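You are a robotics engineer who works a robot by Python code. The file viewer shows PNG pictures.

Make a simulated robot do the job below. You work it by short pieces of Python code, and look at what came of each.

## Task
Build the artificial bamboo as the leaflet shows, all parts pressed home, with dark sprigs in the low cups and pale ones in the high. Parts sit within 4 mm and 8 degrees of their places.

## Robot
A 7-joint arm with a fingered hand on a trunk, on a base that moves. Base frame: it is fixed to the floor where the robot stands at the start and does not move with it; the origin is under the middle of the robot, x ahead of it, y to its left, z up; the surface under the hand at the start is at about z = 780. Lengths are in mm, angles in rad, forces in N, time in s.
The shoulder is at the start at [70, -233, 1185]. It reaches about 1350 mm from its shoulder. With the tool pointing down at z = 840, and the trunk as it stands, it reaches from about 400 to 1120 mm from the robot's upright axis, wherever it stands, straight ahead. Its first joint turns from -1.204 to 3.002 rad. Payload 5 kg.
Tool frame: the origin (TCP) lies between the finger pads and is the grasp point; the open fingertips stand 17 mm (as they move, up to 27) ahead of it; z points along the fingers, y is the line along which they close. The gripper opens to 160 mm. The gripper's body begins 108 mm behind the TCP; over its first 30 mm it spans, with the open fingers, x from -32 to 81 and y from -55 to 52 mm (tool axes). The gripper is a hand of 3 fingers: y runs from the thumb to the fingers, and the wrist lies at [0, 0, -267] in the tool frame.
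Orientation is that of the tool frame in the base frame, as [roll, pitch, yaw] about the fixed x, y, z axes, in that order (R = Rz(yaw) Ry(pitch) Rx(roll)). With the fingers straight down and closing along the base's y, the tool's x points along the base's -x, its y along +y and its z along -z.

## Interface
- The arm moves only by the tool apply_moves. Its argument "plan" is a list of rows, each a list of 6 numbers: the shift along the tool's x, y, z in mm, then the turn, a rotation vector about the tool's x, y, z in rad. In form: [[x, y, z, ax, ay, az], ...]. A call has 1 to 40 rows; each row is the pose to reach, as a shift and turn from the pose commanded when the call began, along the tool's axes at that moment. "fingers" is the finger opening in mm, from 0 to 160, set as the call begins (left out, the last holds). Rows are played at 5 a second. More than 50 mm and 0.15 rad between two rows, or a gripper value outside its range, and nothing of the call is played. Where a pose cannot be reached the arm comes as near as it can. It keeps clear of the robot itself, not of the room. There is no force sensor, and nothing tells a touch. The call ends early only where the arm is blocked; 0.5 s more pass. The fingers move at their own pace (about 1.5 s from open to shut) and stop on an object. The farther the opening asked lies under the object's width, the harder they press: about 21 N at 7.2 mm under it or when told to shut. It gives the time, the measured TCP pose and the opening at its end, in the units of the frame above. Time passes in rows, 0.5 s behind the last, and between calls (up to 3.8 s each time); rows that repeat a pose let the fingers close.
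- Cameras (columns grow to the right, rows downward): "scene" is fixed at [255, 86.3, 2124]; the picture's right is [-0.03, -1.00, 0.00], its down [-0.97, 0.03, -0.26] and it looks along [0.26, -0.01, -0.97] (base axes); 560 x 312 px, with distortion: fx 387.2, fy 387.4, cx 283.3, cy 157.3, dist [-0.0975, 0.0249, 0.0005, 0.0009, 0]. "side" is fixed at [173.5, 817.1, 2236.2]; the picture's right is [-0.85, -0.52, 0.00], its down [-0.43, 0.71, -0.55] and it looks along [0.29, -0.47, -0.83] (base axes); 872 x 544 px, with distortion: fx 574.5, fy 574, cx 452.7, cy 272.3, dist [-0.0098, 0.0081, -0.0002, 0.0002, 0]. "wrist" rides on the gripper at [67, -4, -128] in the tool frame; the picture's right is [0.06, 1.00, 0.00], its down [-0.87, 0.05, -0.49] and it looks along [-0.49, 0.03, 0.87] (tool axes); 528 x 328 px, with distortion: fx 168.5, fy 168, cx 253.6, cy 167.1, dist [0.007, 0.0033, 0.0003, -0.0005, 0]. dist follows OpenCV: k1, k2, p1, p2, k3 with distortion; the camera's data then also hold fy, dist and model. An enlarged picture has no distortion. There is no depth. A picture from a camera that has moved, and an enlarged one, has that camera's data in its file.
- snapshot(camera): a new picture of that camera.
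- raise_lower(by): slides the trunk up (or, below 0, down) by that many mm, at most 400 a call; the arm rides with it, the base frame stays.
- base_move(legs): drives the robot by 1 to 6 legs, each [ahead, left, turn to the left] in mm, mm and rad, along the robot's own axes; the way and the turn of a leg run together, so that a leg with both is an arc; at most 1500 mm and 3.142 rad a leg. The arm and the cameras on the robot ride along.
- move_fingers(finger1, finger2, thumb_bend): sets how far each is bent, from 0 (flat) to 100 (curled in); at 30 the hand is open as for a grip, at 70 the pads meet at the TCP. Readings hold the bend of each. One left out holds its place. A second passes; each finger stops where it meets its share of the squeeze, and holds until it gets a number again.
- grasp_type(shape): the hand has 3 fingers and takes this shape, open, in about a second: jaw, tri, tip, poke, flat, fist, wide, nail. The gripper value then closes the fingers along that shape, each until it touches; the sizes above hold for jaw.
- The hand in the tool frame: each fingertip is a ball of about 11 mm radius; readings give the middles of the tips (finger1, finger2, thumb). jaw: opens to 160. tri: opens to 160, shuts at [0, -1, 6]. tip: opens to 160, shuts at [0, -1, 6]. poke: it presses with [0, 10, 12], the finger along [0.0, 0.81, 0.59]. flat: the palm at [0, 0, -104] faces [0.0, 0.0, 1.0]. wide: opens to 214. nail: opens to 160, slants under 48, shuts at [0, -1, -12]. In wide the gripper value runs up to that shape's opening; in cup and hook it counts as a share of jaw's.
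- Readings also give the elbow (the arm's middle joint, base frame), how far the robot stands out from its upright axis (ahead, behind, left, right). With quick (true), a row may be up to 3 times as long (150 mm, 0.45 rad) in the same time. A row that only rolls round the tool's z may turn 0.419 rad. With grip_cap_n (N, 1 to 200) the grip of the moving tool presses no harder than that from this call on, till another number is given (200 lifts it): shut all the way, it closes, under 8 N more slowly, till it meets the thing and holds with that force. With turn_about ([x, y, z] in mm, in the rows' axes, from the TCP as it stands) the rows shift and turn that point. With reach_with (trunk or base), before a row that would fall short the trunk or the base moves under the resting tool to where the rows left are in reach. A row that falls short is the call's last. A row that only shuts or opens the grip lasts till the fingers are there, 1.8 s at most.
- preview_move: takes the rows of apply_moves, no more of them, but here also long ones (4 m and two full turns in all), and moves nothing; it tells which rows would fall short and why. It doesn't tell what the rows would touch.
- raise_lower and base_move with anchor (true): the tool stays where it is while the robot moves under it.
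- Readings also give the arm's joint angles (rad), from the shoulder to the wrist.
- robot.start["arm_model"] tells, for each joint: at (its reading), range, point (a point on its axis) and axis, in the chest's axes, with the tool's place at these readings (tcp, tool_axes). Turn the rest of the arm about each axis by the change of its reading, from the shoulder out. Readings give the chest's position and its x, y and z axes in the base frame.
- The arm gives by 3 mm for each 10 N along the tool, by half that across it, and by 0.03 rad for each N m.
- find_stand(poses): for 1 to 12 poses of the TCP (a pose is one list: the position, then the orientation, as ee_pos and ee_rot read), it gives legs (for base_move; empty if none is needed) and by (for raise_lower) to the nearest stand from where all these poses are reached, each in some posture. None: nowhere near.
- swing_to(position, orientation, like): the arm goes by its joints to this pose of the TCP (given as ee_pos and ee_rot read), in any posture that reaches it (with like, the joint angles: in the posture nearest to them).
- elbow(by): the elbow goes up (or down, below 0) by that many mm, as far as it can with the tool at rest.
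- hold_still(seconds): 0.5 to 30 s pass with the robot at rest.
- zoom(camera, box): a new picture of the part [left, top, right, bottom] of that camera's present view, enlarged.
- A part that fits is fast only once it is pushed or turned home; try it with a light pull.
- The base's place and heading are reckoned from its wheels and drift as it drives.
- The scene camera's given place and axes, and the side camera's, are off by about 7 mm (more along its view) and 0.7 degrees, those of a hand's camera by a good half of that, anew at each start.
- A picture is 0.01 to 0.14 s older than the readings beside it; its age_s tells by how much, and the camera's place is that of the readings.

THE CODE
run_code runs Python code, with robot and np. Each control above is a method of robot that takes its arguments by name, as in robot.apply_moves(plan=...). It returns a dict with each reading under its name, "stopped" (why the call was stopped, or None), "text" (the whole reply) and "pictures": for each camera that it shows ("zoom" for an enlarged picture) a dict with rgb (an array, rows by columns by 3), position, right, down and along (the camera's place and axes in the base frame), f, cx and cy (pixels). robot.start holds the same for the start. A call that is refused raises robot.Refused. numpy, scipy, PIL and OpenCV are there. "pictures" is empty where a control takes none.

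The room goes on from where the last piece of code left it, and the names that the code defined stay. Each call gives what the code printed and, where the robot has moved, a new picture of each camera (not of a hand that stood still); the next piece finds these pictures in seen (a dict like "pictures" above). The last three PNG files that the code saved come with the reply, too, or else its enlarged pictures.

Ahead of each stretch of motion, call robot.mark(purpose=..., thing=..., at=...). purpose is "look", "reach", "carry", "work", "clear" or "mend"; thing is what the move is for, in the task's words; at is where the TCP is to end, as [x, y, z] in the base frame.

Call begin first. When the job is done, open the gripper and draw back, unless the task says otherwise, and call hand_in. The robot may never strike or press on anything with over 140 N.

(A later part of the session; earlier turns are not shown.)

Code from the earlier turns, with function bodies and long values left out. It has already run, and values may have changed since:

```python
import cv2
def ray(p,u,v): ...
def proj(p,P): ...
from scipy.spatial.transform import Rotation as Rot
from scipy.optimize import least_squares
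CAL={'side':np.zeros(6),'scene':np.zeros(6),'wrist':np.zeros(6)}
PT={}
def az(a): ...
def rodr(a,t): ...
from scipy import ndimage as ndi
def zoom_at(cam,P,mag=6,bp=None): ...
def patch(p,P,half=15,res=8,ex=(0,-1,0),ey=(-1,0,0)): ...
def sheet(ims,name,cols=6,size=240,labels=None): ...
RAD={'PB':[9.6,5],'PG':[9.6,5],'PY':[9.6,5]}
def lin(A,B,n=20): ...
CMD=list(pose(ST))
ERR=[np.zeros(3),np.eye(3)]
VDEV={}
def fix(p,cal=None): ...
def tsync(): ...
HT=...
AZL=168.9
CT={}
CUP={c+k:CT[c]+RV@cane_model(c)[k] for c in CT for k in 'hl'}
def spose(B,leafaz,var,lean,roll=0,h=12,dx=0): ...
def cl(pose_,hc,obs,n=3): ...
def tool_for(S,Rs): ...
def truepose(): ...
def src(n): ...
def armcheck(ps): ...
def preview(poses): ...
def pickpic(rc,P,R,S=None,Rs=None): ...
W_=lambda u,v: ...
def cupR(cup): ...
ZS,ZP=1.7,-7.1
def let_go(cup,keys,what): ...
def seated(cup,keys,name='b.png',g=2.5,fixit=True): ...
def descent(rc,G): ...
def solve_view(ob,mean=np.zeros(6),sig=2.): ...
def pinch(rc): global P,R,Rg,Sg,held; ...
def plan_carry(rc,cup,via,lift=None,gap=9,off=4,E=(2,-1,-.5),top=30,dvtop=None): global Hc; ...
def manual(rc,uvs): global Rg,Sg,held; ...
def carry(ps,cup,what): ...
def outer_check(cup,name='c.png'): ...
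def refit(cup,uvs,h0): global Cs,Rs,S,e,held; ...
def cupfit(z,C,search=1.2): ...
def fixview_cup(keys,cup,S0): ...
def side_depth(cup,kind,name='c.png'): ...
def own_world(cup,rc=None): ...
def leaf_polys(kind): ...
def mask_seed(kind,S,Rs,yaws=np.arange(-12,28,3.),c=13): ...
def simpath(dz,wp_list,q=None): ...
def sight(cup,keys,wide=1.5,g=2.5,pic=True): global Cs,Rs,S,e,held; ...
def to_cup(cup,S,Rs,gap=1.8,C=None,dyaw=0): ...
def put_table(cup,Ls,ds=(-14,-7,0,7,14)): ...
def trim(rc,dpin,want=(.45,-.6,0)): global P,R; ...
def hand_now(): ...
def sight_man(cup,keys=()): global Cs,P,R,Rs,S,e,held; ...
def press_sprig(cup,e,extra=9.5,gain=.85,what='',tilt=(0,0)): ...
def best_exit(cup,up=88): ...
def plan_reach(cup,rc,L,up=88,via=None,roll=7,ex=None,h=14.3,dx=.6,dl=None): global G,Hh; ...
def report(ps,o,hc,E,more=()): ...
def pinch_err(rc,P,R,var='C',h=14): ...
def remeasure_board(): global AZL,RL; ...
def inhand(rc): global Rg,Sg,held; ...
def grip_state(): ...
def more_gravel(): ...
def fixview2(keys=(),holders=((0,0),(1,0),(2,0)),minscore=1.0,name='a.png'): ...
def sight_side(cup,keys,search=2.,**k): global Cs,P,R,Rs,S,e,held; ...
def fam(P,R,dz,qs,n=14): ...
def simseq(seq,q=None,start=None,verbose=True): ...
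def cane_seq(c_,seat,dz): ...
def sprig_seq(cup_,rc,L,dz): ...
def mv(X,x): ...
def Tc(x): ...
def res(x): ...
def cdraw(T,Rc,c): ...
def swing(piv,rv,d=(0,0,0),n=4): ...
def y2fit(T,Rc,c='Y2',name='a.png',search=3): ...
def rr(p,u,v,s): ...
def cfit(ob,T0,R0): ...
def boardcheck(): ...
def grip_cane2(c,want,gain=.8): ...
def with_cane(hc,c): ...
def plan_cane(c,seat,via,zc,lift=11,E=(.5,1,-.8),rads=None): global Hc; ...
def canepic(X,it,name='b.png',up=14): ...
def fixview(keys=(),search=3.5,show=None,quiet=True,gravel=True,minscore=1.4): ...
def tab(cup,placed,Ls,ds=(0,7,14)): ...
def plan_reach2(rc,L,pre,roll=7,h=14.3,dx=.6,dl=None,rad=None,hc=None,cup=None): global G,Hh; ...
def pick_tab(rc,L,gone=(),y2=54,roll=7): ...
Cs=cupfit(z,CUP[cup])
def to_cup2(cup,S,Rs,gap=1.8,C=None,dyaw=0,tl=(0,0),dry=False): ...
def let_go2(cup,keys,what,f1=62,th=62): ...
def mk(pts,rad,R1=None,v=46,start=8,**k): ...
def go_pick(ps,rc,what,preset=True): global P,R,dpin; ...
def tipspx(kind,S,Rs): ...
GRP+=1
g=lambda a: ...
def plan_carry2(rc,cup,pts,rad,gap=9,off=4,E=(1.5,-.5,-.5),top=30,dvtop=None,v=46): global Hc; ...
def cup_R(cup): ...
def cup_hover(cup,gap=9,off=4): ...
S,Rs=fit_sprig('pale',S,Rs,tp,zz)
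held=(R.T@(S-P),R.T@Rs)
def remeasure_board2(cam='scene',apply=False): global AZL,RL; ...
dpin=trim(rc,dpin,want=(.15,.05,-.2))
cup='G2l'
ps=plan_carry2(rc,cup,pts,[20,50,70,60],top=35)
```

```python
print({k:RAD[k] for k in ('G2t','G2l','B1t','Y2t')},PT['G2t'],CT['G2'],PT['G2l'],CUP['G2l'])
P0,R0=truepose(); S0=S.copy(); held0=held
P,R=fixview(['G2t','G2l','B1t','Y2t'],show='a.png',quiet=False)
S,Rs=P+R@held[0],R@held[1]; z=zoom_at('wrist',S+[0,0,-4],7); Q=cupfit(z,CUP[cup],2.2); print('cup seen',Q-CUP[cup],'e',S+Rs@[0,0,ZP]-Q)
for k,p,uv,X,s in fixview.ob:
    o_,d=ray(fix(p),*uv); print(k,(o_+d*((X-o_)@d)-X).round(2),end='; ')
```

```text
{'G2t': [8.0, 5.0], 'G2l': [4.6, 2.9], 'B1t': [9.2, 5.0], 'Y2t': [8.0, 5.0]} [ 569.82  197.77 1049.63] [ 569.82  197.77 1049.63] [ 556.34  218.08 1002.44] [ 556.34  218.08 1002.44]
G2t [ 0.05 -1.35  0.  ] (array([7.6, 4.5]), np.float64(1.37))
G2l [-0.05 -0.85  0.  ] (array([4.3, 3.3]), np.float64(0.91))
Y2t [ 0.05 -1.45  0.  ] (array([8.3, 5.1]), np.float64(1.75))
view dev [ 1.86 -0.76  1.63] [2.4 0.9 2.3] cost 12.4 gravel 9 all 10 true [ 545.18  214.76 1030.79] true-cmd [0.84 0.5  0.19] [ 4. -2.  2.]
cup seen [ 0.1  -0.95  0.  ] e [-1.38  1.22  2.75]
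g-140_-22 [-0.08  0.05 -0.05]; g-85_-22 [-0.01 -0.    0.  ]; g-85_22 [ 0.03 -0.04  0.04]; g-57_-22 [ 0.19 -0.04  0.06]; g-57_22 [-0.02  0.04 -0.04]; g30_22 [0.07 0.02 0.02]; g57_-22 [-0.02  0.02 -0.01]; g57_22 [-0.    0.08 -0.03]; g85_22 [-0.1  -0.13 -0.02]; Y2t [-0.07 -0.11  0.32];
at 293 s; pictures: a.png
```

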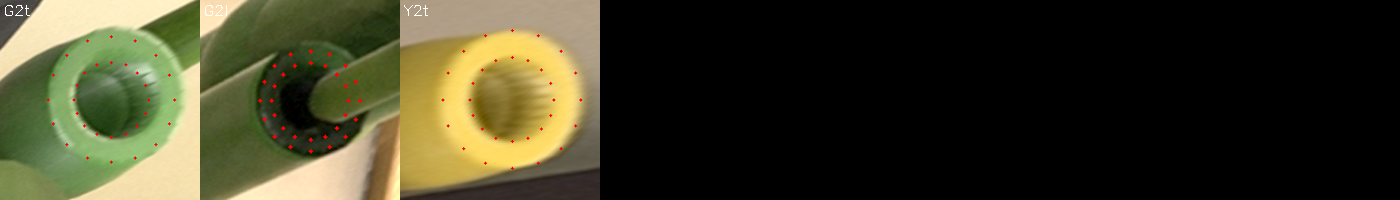

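```python
def rimfit(z,C,rs,search=3.,half=13,res=10,rin=()):
    im=patch(z,C,half,res); f=ndi.gaussian_filter(np.sqrt(im.astype(float)+4),(1.5,1.5,0)); gy,gx=np.gradient(f,axis=(0,1)); c0=half*res
    th=np.linspace(0,2*np.pi,64,endpoint=False); cs,sn=np.cos(th),np.sin(th); g=np.arange(-search,search+.01,.1); Cc=np.array(np.meshgrid(g,g)).reshape(2,-1).T
    def sc(r):
        x=c0+(Cc[:,0,None]+r*cs)*res; y=c0+(Cc[:,1,None]+r*sn)*res
        return (sum((ndi.map_coordinates(gx[...,k],[y,x],order=1)*cs+ndi.map_coordinates(gy[...,k],[y,x],order=1)*sn)**2 for k in range(3))**.25).mean(1)
    a=np.array([sc(r) for r in rs]); b=np.array([sc(r) for r in rin]) if len(rin) else a*0; s=a.max(0)+b.max(0); i=s.argmax()
    r=rs[a[:,i].argmax()]; ri=rin[b[:,i].argmax()] if len(rin) else 0; rimfit.last=(round(float(a.max(0)[i]),2),round(float(b.max(0)[i]),2),round(float(r),2),round(float(ri),2))
    v=np.clip(255*(im/255.)**.55,0,255).astype(np.uint8).copy()
    for rr_ in (r,ri):
        for t in th[::3]: cv2.circle(v,(int(round(c0+(Cc[i,0]+rr_*np.cos(t))*res)),int(round(c0+(Cc[i,1]+rr_*np.sin(t))*res))),1,(255,0,0),-1)
    return np.array(C)+[-Cc[i][1],-Cc[i][0],0],v
def nearfix(lms,P_sd=2.):
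    """re-solve the wrist view with near landmarks (point, seen point, picture) added"""
    ob=[o for o in fixview.ob]+[('n',p,proj(fix(p),Q)[0],X,.15) for X,Q,p in lms]
    def one(o_,d):
        k,p,uv,X,s=o_; q=fix(p,{'wrist':CAL['wrist']+d}); return (proj(q,X)[0]-uv)/p['f']*((X-q['position'])@q['along'])/s
    s=least_squares(lambda d:np.concatenate([one(o_,d) for o_ in ob]+[d/[P_sd,P_sd,P_sd,.004,.004,.004]]),VDEV[GRP],loss='soft_l1',f_scale=2,x_scale=[1,1,1,.003,.003,.003]); VDEV[GRP]=s.x
    P,R=truepose(); print('view dev',s.x[:3],(1000*s.x[3:]).round(1),'cost',round(s.cost,1),'res',[round(float(np.linalg.norm(one(o_,s.x))*o_[4]),2) for o_ in ob],'true-cmd',P-CMD[0]); return P,R
p1=zoom_at('wrist',CT['G2'],6); Q1,v1=rimfit(p1,CT['G2'],np.arange(7.6,8.7,.15),rin=np.arange(4.4,5.4,.15)); print(Q1-CT['G2'],rimfit.last); sheet([v1],'a.png',1,300,['G2t'])
P,R=nearfix([(CT['G2'],Q1,p1),(CUP[cup],Q,z)])
S,Rs=P+R@held[0],R@held[1]; z=zoom_at('wrist',S+[0,0,-4],7); Q=cupfit(z,CUP[cup],2.2); print('cup seen',Q-CUP[cup],'e',S+Rs@[0,0,ZP]-Q)
```

```text
[ 0.5 -1.6  0. ] (0.64, 0.71, 8.35, 5.15)
view dev [ 1.8  -1.89  1.59] [-0.9  1.1  2.3] cost 13.7 res [0.1, 0.03, 0.09, 0.24, 0.07, 0.06, 0.07, 0.1, 0.31, 0.14, 0.1, 0.1] true-cmd [ 0.96  0.93 -0.3 ]
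cup seen [ 0.   -0.05  0.  ] e [-1.16  0.66  2.26]
at 293 s; pictures: a.png
```

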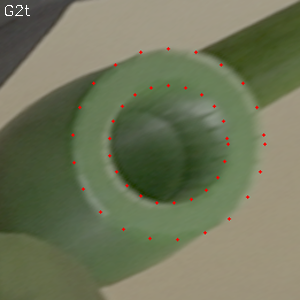

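```python
e=np.array([-1.05,.5,2.2])
press_sprig(cup,e,what='dark sprig into the low cup of the middle green cane',tilt=np.degrees(Rs[:2,2]))
S_,R_s=seated(cup,['Y2t','B1t'])
```

```text
t 294.3 rows 7 tcp [ 544.6  216.3 1016. ] err [-1.76  3.75  5.9 ] rot err(mrad) [ 1. -4. -1.] gap 8.1 q [ 0.32  1.76 -1.11  2.31 -0.9  -0.9   2.54] elb [ 311.   34. 1618.]
[69.0, 48.0, 75.0] [[15.0, 16.0, 3.0], [-15.4, 55.1, 6.7], [0.6, -0.9, 0.1]]
view dev [0.17 0.25 1.98] [0.9 2.2 2.7] cost 10.3 gravel 9 all 10 true [ 546.16  214.48 1015.45] true-cmd [-0.19  1.93  5.35] [ 3. -7.  2.]
resid [('tip0', 0.14), ('tip2', 0.11), ('tip0', 0.97), ('pt', 0.03)] seat [ 556.32  218.07 1000.91] tilt [0.15 0.39] yaw 124.2 peg sd [0.21 0.21 0.79]
shoulder over cup 0.17 lean toward leaf 0.2 hand past seat 3.92
at 294 s; pictures: scene, wrist, side, a.png, b.png
```

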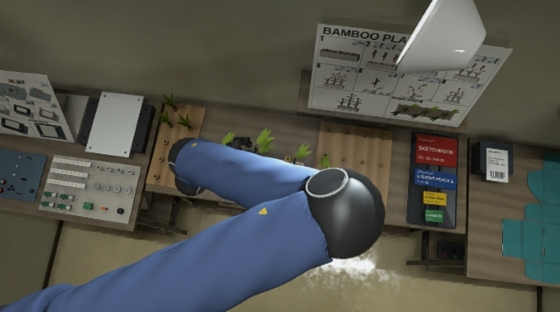

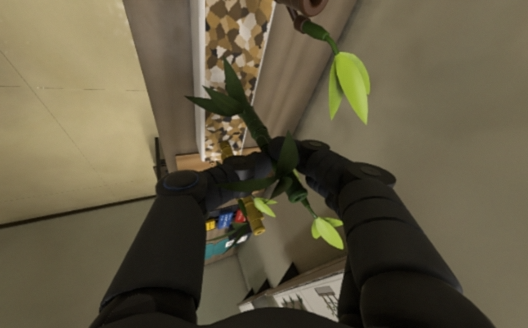

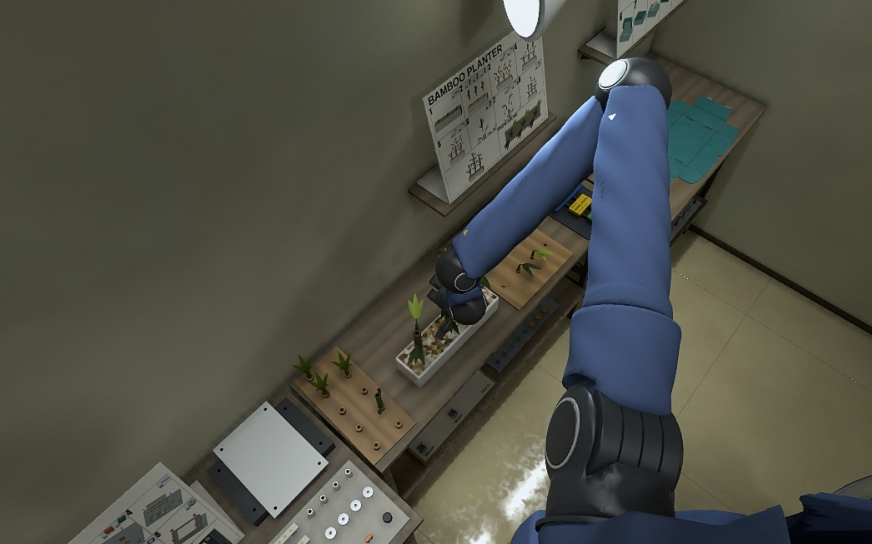

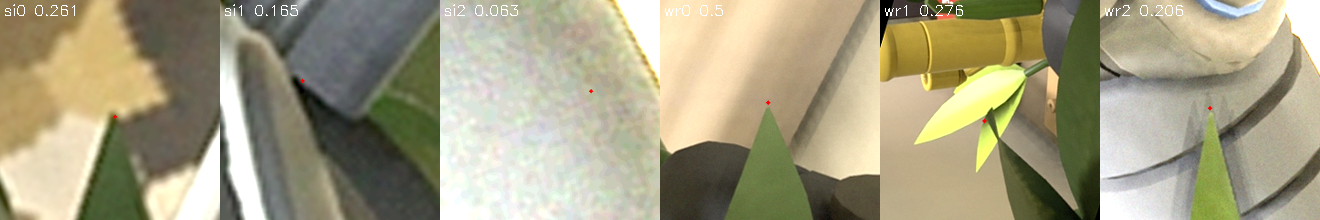

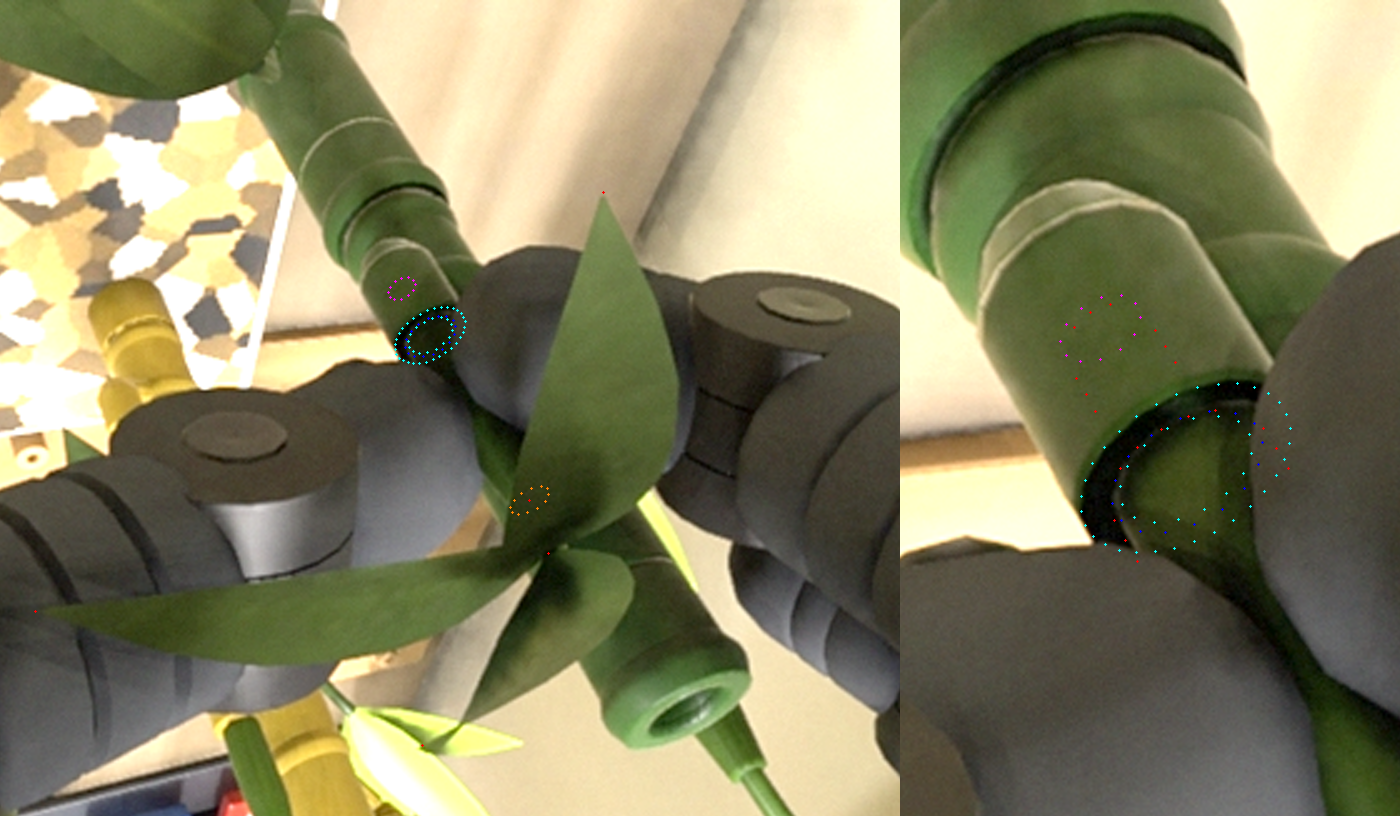

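```python
S_,R_s=let_go2(cup,['Y2t','B1t'],'dark sprig in the low cup of the middle green cane')
```

```text
bend [62.0, 48.0, 62.0] tips [[14.9, 25.6, 5.0], [-15.4, 55.1, 6.7], [-0.5, -28.1, 4.7]] gap 41.2
view dev [ 0.73 -0.05  1.22] [2.9 1.4 0.6] cost 6.4 gravel 6 all 7 true [ 547.91  213.15 1009.71] true-cmd [ 1.56  0.6  -0.39] [ 4. -1.  2.]
resid [('tip0', 0.11), ('tip2', 0.03), ('tip0', 0.76), ('pt', 0.04)] seat [556.35 218.06 999.57] tilt [ 1.4  -0.32] yaw 125.3 peg sd [0.22 0.21 0.71]
shoulder over cup -1.17 lean toward leaf -1.0 hand past seat 8.37
at 296 s; pictures: scene, wrist, side, a.png, b.png
```

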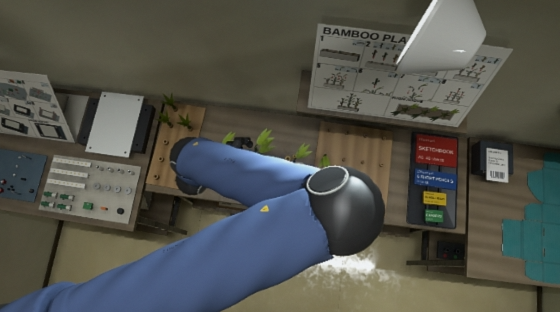

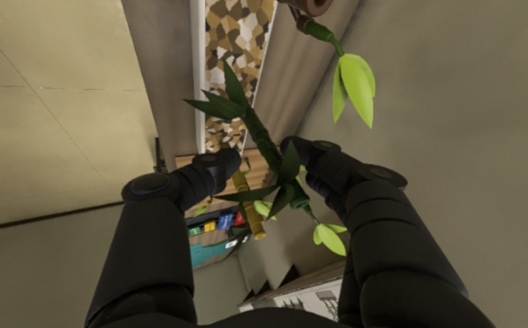

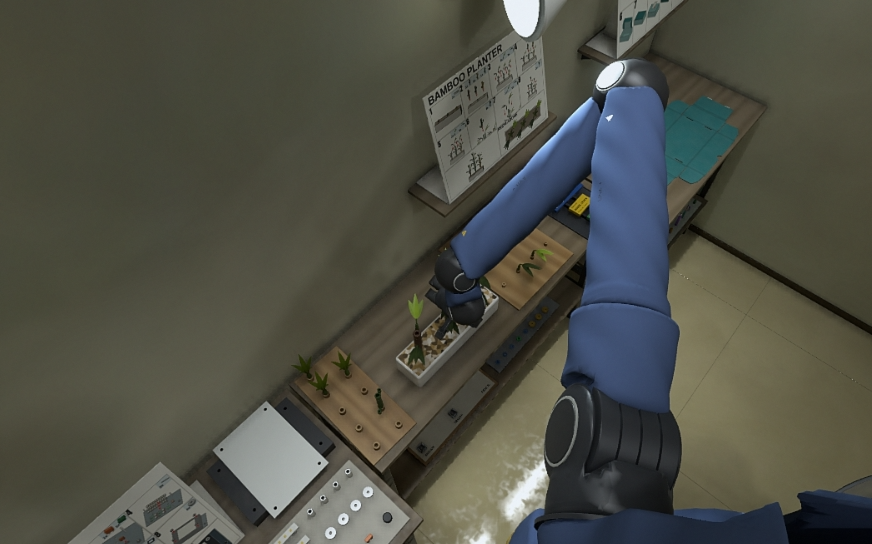

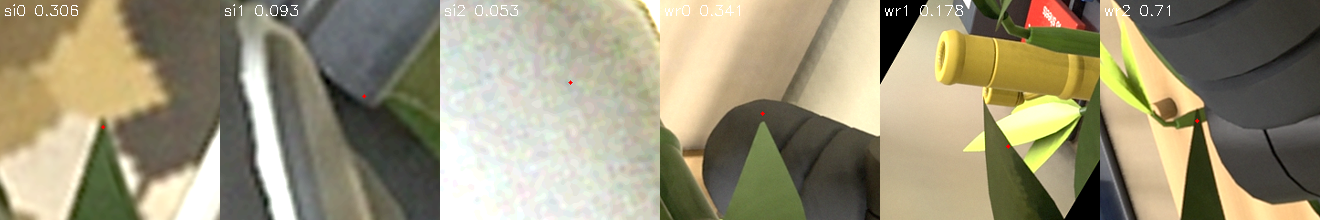

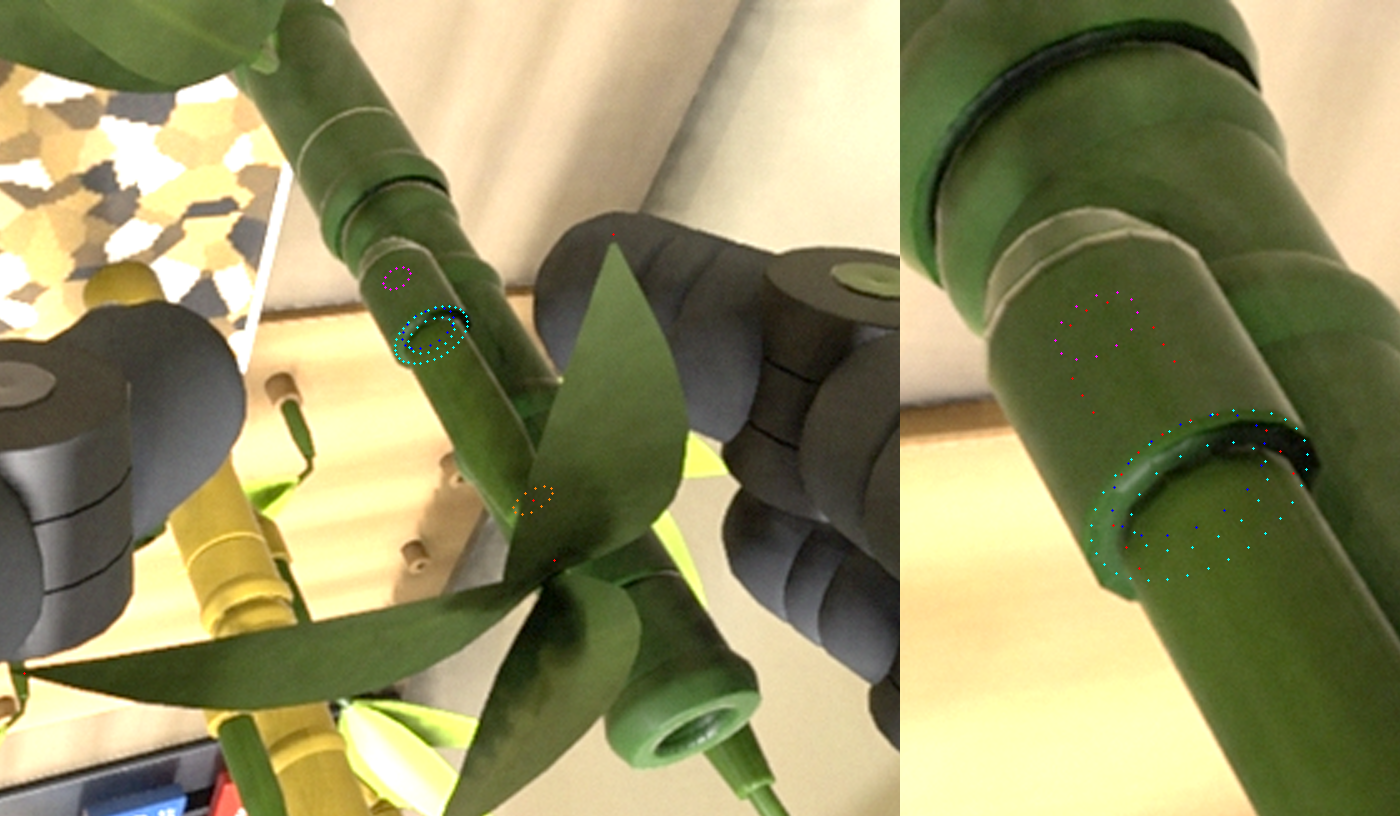

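```python
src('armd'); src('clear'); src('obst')
remeasure_board2()
for rc_ in ((1,0),(0,2)):
    for L in (6,9,12,15): pick_tab(rc_,L)
put_table('Y2h',(6,9,12,15),(-7,0,7))
for rc_,L in (((1,0),9),((1,0),12),((0,2),9),((0,2),12)):
    print(rc_,L); simseq(sprig_seq('Y2h',rc_,L,0))
```

```text
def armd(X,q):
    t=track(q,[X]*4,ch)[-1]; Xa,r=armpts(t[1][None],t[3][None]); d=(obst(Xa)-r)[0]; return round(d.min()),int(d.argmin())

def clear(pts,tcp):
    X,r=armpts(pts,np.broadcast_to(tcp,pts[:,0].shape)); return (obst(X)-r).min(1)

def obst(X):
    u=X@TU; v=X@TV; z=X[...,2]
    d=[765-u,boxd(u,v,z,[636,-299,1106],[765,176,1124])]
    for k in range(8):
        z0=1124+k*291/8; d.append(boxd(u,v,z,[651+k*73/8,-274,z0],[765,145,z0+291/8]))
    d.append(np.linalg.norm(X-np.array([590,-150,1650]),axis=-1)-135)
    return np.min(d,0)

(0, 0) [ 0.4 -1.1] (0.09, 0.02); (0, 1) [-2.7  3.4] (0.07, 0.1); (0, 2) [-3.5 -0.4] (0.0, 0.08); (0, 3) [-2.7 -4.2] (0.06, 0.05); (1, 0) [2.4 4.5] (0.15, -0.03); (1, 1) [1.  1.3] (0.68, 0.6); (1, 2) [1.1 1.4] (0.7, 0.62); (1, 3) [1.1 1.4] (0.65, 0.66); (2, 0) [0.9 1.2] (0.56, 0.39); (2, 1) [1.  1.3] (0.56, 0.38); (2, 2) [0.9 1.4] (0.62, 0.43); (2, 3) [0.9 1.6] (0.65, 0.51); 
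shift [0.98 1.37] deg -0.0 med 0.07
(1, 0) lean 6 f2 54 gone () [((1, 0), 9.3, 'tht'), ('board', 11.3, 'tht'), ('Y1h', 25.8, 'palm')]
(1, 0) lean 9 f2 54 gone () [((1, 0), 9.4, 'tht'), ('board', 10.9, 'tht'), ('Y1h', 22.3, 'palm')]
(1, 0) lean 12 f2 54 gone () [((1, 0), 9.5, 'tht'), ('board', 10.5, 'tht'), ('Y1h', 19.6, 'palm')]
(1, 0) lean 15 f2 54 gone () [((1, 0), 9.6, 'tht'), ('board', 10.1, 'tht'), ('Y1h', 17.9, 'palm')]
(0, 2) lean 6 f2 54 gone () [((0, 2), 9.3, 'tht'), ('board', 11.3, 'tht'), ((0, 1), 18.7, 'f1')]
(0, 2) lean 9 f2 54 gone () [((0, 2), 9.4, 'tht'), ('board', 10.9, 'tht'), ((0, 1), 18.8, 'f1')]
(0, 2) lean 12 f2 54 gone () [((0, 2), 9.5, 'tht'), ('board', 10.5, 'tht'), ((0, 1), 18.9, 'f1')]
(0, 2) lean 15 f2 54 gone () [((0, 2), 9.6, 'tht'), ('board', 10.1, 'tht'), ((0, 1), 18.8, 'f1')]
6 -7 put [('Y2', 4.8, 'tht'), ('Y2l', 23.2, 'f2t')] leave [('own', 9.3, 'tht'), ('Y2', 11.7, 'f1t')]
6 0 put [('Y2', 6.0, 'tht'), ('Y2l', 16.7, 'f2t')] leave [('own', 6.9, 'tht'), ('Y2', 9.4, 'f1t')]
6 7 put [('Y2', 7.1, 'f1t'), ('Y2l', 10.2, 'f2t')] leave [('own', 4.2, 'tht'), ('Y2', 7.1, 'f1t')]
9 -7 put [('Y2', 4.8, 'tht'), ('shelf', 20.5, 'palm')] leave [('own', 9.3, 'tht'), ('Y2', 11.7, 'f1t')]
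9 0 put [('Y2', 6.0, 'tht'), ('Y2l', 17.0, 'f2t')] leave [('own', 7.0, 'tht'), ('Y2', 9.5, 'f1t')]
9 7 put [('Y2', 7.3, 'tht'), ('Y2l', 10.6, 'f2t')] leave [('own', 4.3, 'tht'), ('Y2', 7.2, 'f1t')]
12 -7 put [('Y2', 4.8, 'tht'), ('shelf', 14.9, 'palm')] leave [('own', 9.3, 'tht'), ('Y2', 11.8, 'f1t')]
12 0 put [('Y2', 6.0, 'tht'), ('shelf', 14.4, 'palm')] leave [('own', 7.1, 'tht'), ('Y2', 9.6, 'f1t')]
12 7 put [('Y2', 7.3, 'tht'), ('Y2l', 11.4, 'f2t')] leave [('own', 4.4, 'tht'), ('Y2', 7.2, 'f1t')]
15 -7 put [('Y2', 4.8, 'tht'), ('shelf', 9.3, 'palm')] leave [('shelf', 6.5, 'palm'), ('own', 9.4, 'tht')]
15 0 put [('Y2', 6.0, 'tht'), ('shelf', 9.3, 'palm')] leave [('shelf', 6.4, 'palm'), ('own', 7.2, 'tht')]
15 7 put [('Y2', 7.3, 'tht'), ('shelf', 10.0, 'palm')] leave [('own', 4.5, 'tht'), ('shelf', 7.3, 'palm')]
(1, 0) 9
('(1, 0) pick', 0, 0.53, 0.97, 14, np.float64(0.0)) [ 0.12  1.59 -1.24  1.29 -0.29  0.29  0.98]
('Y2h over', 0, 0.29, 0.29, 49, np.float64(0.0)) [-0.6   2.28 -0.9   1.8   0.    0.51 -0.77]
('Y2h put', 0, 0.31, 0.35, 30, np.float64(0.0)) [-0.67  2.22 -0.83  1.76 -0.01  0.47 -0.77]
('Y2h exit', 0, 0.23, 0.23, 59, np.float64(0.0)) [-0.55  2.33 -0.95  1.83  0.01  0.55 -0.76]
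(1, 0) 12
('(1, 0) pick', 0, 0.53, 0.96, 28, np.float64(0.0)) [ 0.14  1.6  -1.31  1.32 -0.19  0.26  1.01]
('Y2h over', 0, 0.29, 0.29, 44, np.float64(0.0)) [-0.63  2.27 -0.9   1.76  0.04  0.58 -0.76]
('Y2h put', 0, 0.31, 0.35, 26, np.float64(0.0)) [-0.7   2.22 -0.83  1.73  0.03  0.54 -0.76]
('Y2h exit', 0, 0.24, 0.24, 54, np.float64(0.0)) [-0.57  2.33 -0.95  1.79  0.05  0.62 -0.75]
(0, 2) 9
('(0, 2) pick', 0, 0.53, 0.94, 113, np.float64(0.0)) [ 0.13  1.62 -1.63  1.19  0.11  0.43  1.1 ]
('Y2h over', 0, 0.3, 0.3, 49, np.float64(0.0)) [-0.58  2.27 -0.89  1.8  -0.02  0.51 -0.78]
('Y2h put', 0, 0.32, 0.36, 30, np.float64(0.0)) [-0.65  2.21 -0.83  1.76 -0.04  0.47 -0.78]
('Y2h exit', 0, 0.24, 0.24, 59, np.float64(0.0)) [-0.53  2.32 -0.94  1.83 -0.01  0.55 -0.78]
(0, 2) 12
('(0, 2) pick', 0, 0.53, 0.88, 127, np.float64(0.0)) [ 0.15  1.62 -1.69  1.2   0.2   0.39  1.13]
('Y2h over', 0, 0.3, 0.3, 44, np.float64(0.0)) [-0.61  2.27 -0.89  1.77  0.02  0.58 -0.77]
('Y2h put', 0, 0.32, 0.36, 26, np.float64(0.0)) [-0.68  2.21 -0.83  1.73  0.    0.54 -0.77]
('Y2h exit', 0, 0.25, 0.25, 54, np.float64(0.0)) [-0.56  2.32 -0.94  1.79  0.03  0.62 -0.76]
at 296 s; pictures: c.png
```

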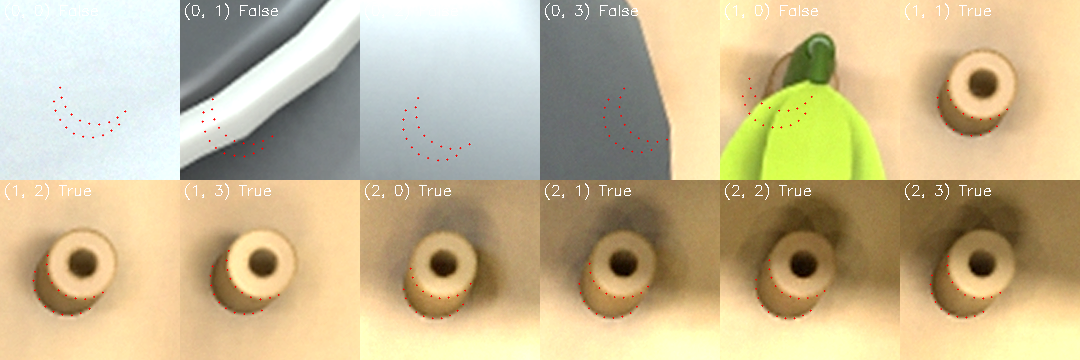

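```python
remeasure_board2(apply=True)
ex=best_exit('G2l'); rc=(1,0); tsync()
G=spose(HT[rc],AZL,'C',10.5,7,14.3,.6); X=spose(HT[rc],AZL,'C',12,7,14.3,.6); Hh=(X[0]+[0,0,70]+6*az(AZL)-[2,-1,0],X[1]); C0=CMD[0].copy()
for pts,rad in (([(C0+ex[0],0),(C0+[0,0,90]+ex[1],0),((505,150,1118),.15),((505,-70,1060),.8),(Hh[0]+45*az(AZL+20)+[0,0,35],1),(Hh[0],1)],[2,20,60,70,35]),
                ([(C0+ex[0],0),(C0+[0,0,90]+ex[1],0),((520,120,1125),.2),((520,-75,1030),.85),(Hh[0]+40*az(AZL+25)+[0,0,30],1),(Hh[0],1)],[2,20,60,70,35])):
    ps=mk(pts,rad); report(ps,own_world('G2l',rc),hand_now(),ERR[0],[G])
```

```text
(0, 0) [-4.5  4.5] (0.06, 0.02); (0, 1) [-2.7  3.7] (0.07, 0.1); (0, 2) [-4.1 -0.6] (-0.01, 0.08); (0, 3) [-4.  -3.7] (0.09, 0.04); (1, 0) [4.1 1.3] (0.1, 0.04); (1, 1) [1.  1.3] (0.68, 0.6); (1, 2) [1.1 1.4] (0.71, 0.62); (1, 3) [1.1 1.4] (0.65, 0.66); (2, 0) [0.9 1.2] (0.56, 0.4); (2, 1) [1.  1.4] (0.56, 0.38); (2, 2) [0.9 1.4] (0.62, 0.42); (2, 3) [0.9 1.6] (0.65, 0.52); 
shift [0.98 1.38] deg 0.0 med 0.08
exit (np.float64(13.2), (3, -3, -4, 6), 10.2, 10.5)
17 rows [('Y1h', (-0.5, 'f1', 13)), ('G2', (10.2, 'f1t', 0)), ('G2l', (10.7, 'f1t', 1)), ('G2h', (11.2, 'f2t', 0)), ('Y2l', (24.2, 'tht', 4)), ((1, 0), (27.0, 'tht', 16))]
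('arm clearance', 19, 19, 'q end', array([ 0.35,  1.6 , -1.48,  1.31, -0.25,  0.27,  0.98]), 'marg', 0.12)
every row is in reach
17 rows [('Y1h', (2.6, 'f1', 13)), ('G2', (10.2, 'f1t', 0)), ('G2l', (10.7, 'f1t', 1)), ('G2h', (11.2, 'f2t', 0)), ((1, 0), (27.0, 'tht', 16)), ('Y2l', (28.9, 'tht', 4))]
('arm clearance', 19, 19, 'q end', array([ 0.35,  1.6 , -1.48,  1.31, -0.25,  0.27,  0.98]), 'marg', 0.13)
every row is in reach
at 296 s; pictures: scene, wrist, side, c.png
```

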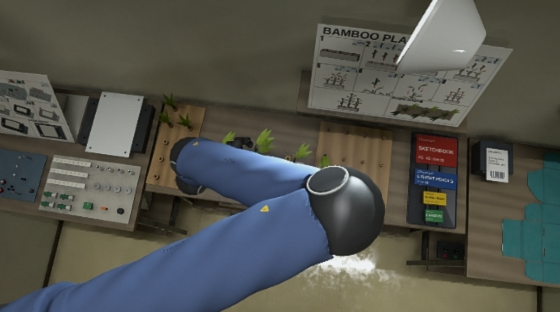

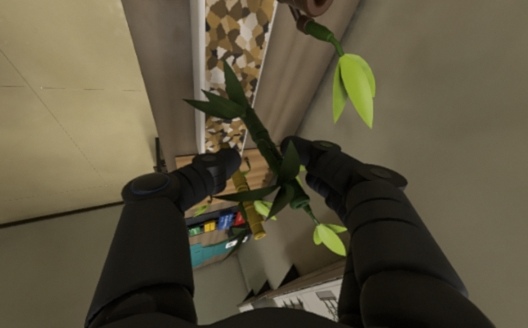

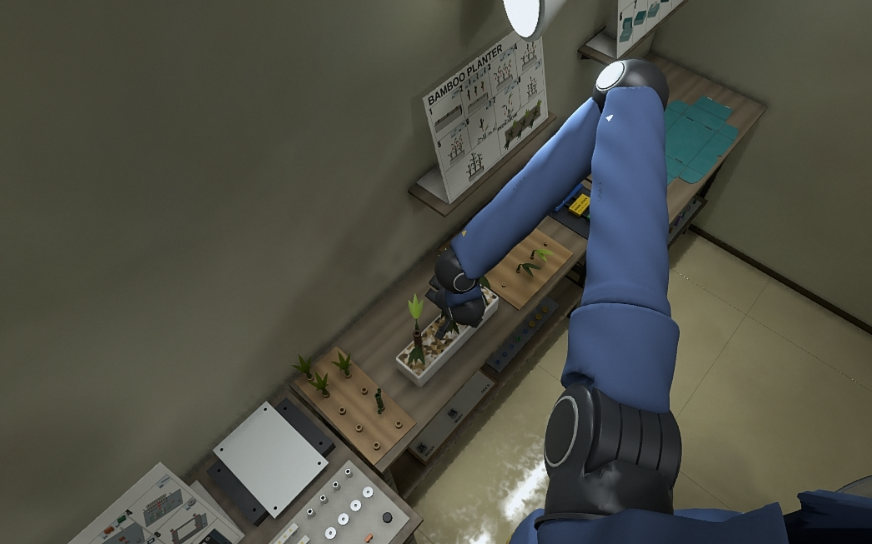

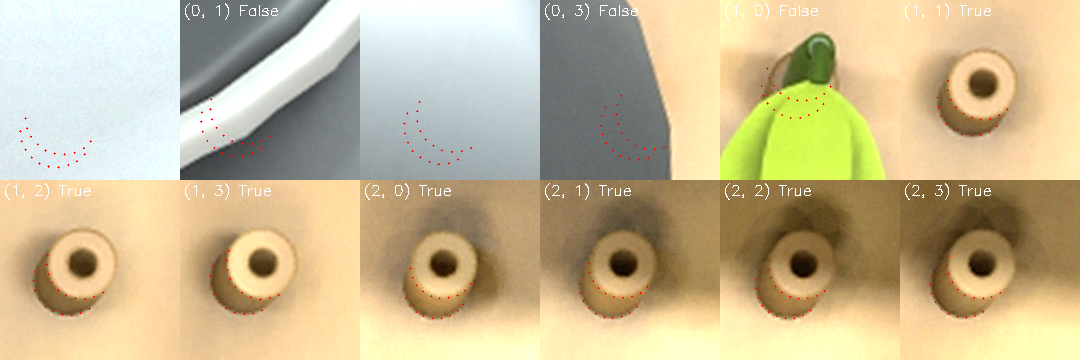

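```python
print(Hh[0],cl((Hh[0]+ERR[0],Hh[1]),hand_now(),own_world('G2l',rc)))
for pts,rad in (([(C0+ex[0],0),(C0+[0,0,90]+ex[1],0),((520,120,1122),.2),((520,-105,1035),.85),(Hh[0]+[-25,-32,35],1),(Hh[0],1)],[2,20,60,70,30]),
                ([(C0+ex[0],0),(C0+[0,0,90]+ex[1],0),((520,120,1122),.2),((530,-105,1045),.85),(Hh[0]+[-15,-32,35],1),(Hh[0],1)],[2,20,60,70,30])):
    ps=mk(pts,rad); report(ps,own_world('G2l',rc),hand_now(),ERR[0],[G])
```

```text
[611.04 -55.34 886.65] [('Y1h', 18.6, 'palm'), ((1, 0), 27.0, 'tht'), ('shelf', 63.3, 'palm')]
17 rows [('G2', (10.2, 'f1t', 0)), ('G2l', (10.7, 'f1t', 1)), ('G2h', (11.2, 'f2t', 0)), ('Y1h', (18.6, 'palm', 16)), ((1, 0), (27.0, 'tht', 16)), ('Y2l', (27.7, 'tht', 4))]
('arm clearance', 19, 19, 'q end', array([ 0.34,  1.6 , -1.47,  1.31, -0.25,  0.27,  0.98]), 'marg', 0.14)
every row is in reach
17 rows [('G2', (10.2, 'f1t', 0)), ('G2l', (10.7, 'f1t', 1)), ('G2h', (11.2, 'f2t', 0)), ('Y1h', (18.6, 'palm', 16)), ((1, 0), (27.0, 'tht', 16)), ('Y2l', (27.8, 'tht', 4))]
('arm clearance', 19, 19, 'q end', array([ 0.33,  1.6 , -1.46,  1.31, -0.25,  0.27,  0.98]), 'marg', 0.14)
every row is in reach
at 296 s; pictures: scene, wrist, side
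```

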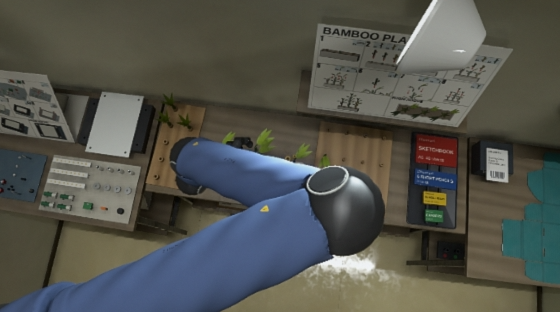

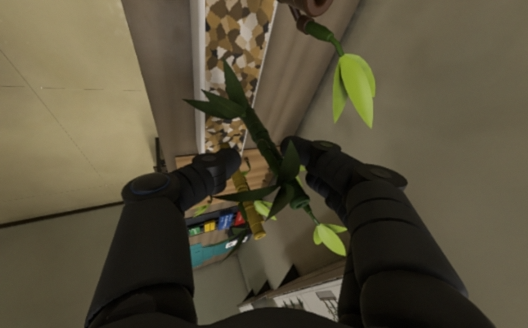

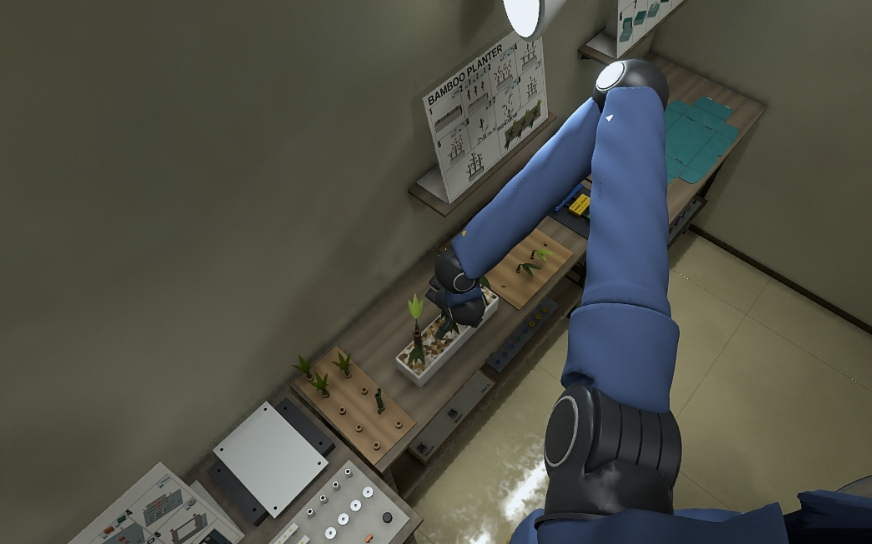

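```python
go_pick(ps,rc,'pale sprig'); print(dpin); pickpic(rc,P,R)
```

```text
t 300.1 rows 17 tcp [612.3 -54.3 887.1] err [1.26 1.04 0.45] rot err(mrad) [-0. -2.  3.] gap 41.2 q [ 0.35  1.74 -1.46  1.47 -0.24  0.24  1.  ] elb [ 300.   26. 1602.]
bend [63.0, 48.0, 66.0] tips [[15.4, 24.4, 5.8], [-15.4, 55.1, 6.7], [0.1, -19.8, 5.7]] gap 31.8
[63.0, 48.0, 66.0] [[15.4, 24.4, 5.8], [-15.4, 55.1, 6.7], [0.1, -19.8, 5.7]]
(1, 0) [-0.7  0.6] (0.05, 0.06); (1, 1) [-0.1  0.2] (0.65, 0.58); (0, 0) [0.  0.3] (0.39, 0.39); (2, 0) [0.  0.1] (0.74, 0.45); (2, 1) [0.2 0. ] (0.64, 0.38); (0, 1) [-0.1  0.4] (0.81, 0.33); (1, 2) [-0.2 -0.1] (0.73, 0.59); t(1, 0)0 0.5; t(1, 0)1 0.5; t(1, 0)2 0.5; 
view dev [ 0.27 -0.    1.64] [-2.7 -2.2 -2.5] cost 6.4 n 8 true-cmd [ 3.06 -0.24 -1.25] [-4.  3.  3.]
((1, 0), 8.4, 'tht') ('arm clearance', 20)
t 302.2 rows 5 tcp [617.8 -55.4 817.7] err [ 1.8   1.86 -0.13] rot err(mrad) [ 1. -2. -0.] gap 31.8 q [ 0.33  1.62 -1.47  1.34 -0.24  0.26  1.  ] elb [ 330.   30. 1541.]
(1, 0) [-1.5  0.5] (0.07, 0.01); (1, 1) [-0.9 -0.4] (0.18, 0.0); (2, 0) [-0.1  0.1] (0.78, 0.47); (2, 1) [ 0.3 -0.3] (0.75, 0.33); (0, 1) [-0.1  0.4] (0.72, 0.51); (1, 2) [-1.5  1.5] (0.09, -0.07); t(1, 0)0 0.6; t(1, 0)1 0.2; t(1, 0)2 0.4; 
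view dev [ 1.26 -2.26  2.34] [-1.8 -3.8 -3.3] cost 4.6 n 6 true-cmd [ 3.61  0.29 -2.24] [-5.  2. -1.]
stem from pinch point: along leaf, toward finger, up [ 0.7  -0.64  0.7 ]
[0.7  0.64 0.7 ]
at 302 s; pictures: scene, wrist, side, c.png, a.png, b.png
```

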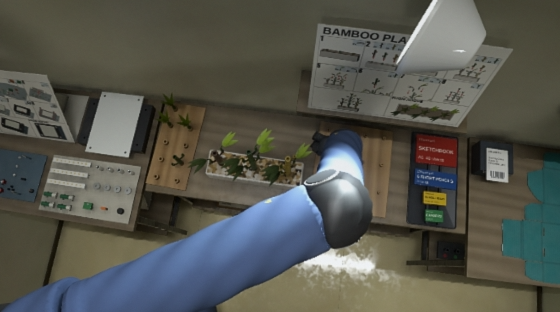

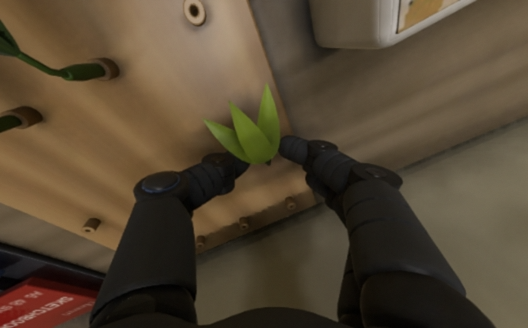

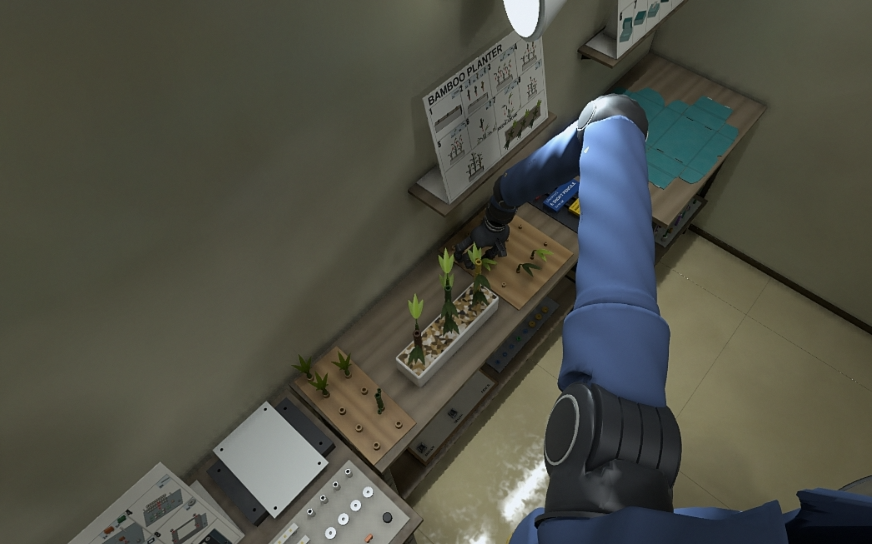

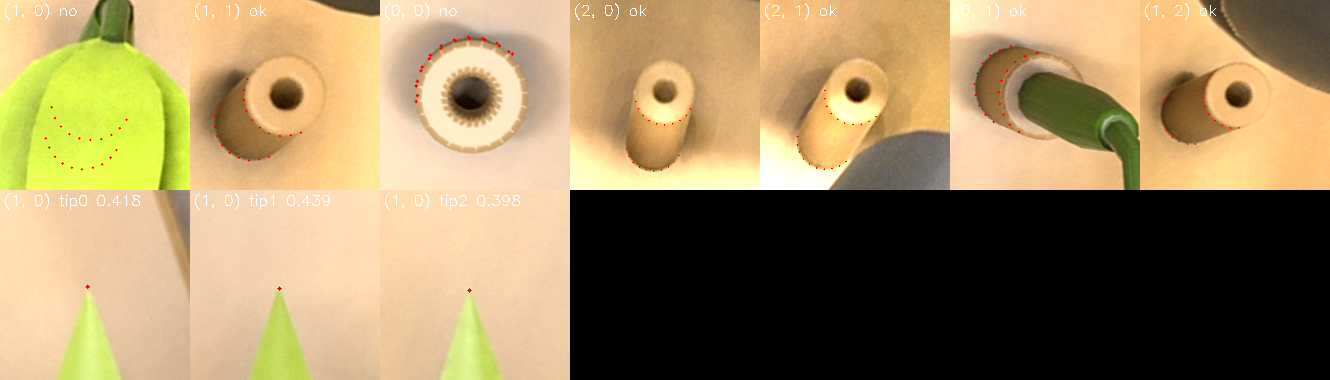

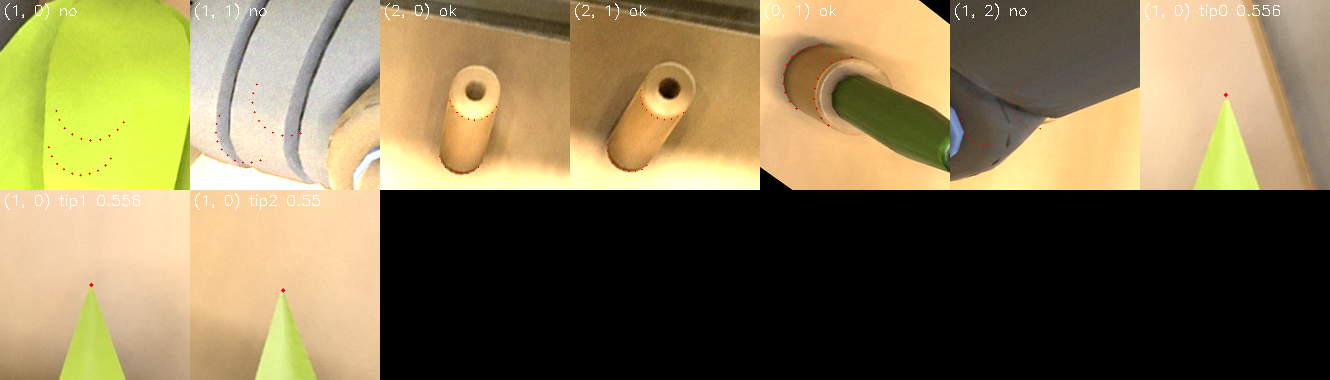

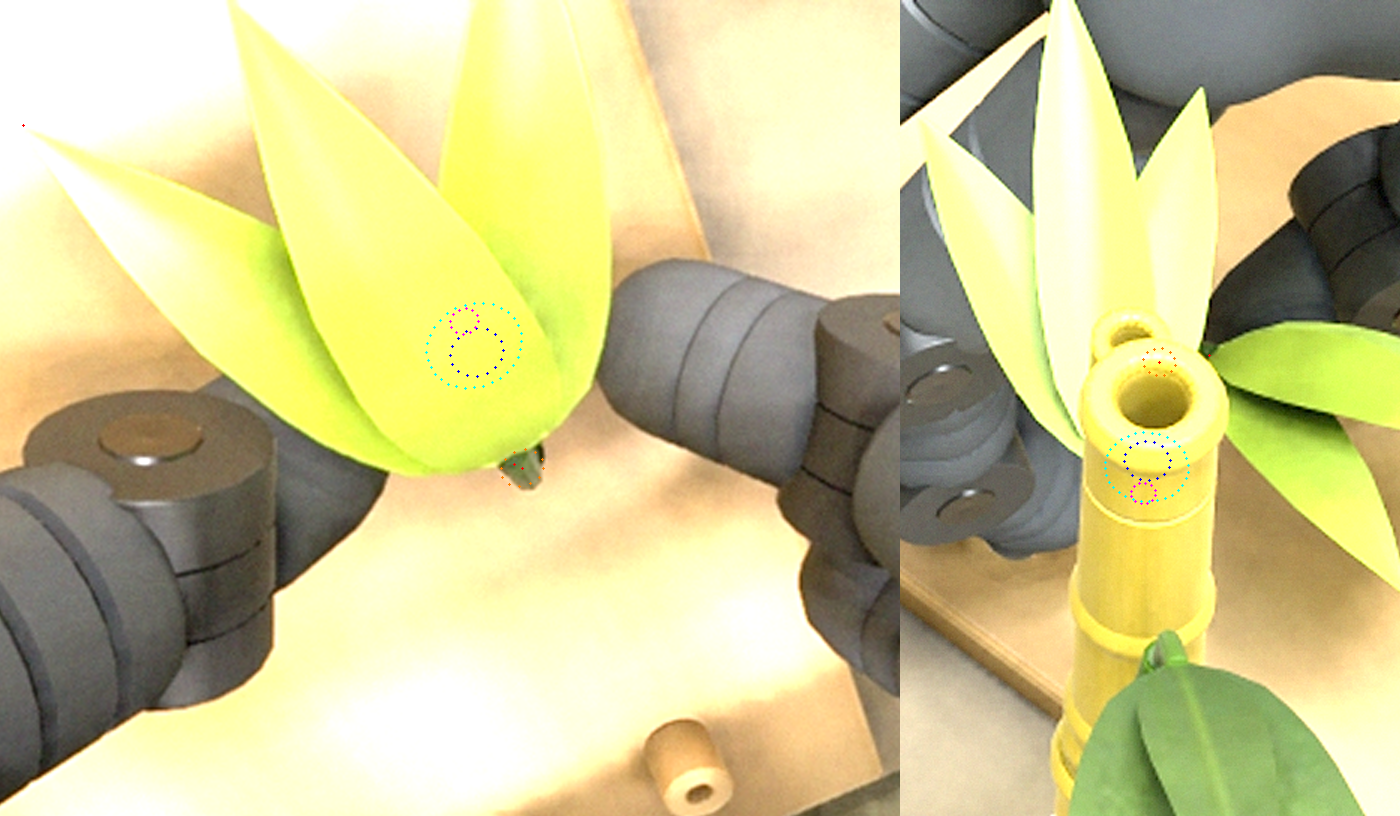

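```python
dpin=trim(rc,dpin,want=(.15,.05,-.1)); print(dpin)
```

```text
t 302.7 rows 1 tcp [615.6 -57.4 819. ] err [0.19 0.29 0.45] rot err(mrad) [ 0. -4. -3.] gap 31.8 q [ 0.33  1.62 -1.47  1.34 -0.23  0.26  1.  ] elb [ 326.   32. 1539.]
view dev [ 1.1  -0.26  3.53] [-4.3 -4.2 -4.8] cost 5.8 n 7 true-cmd [ 2.52 -0.38 -2.24] [-8.  1. -2.]
stem from pinch point: along leaf, toward finger, up [-0.73  0.77  0.  ]
[-0.73 -0.77  0.  ]
at 303 s; pictures: scene, wrist, side, a.png
```

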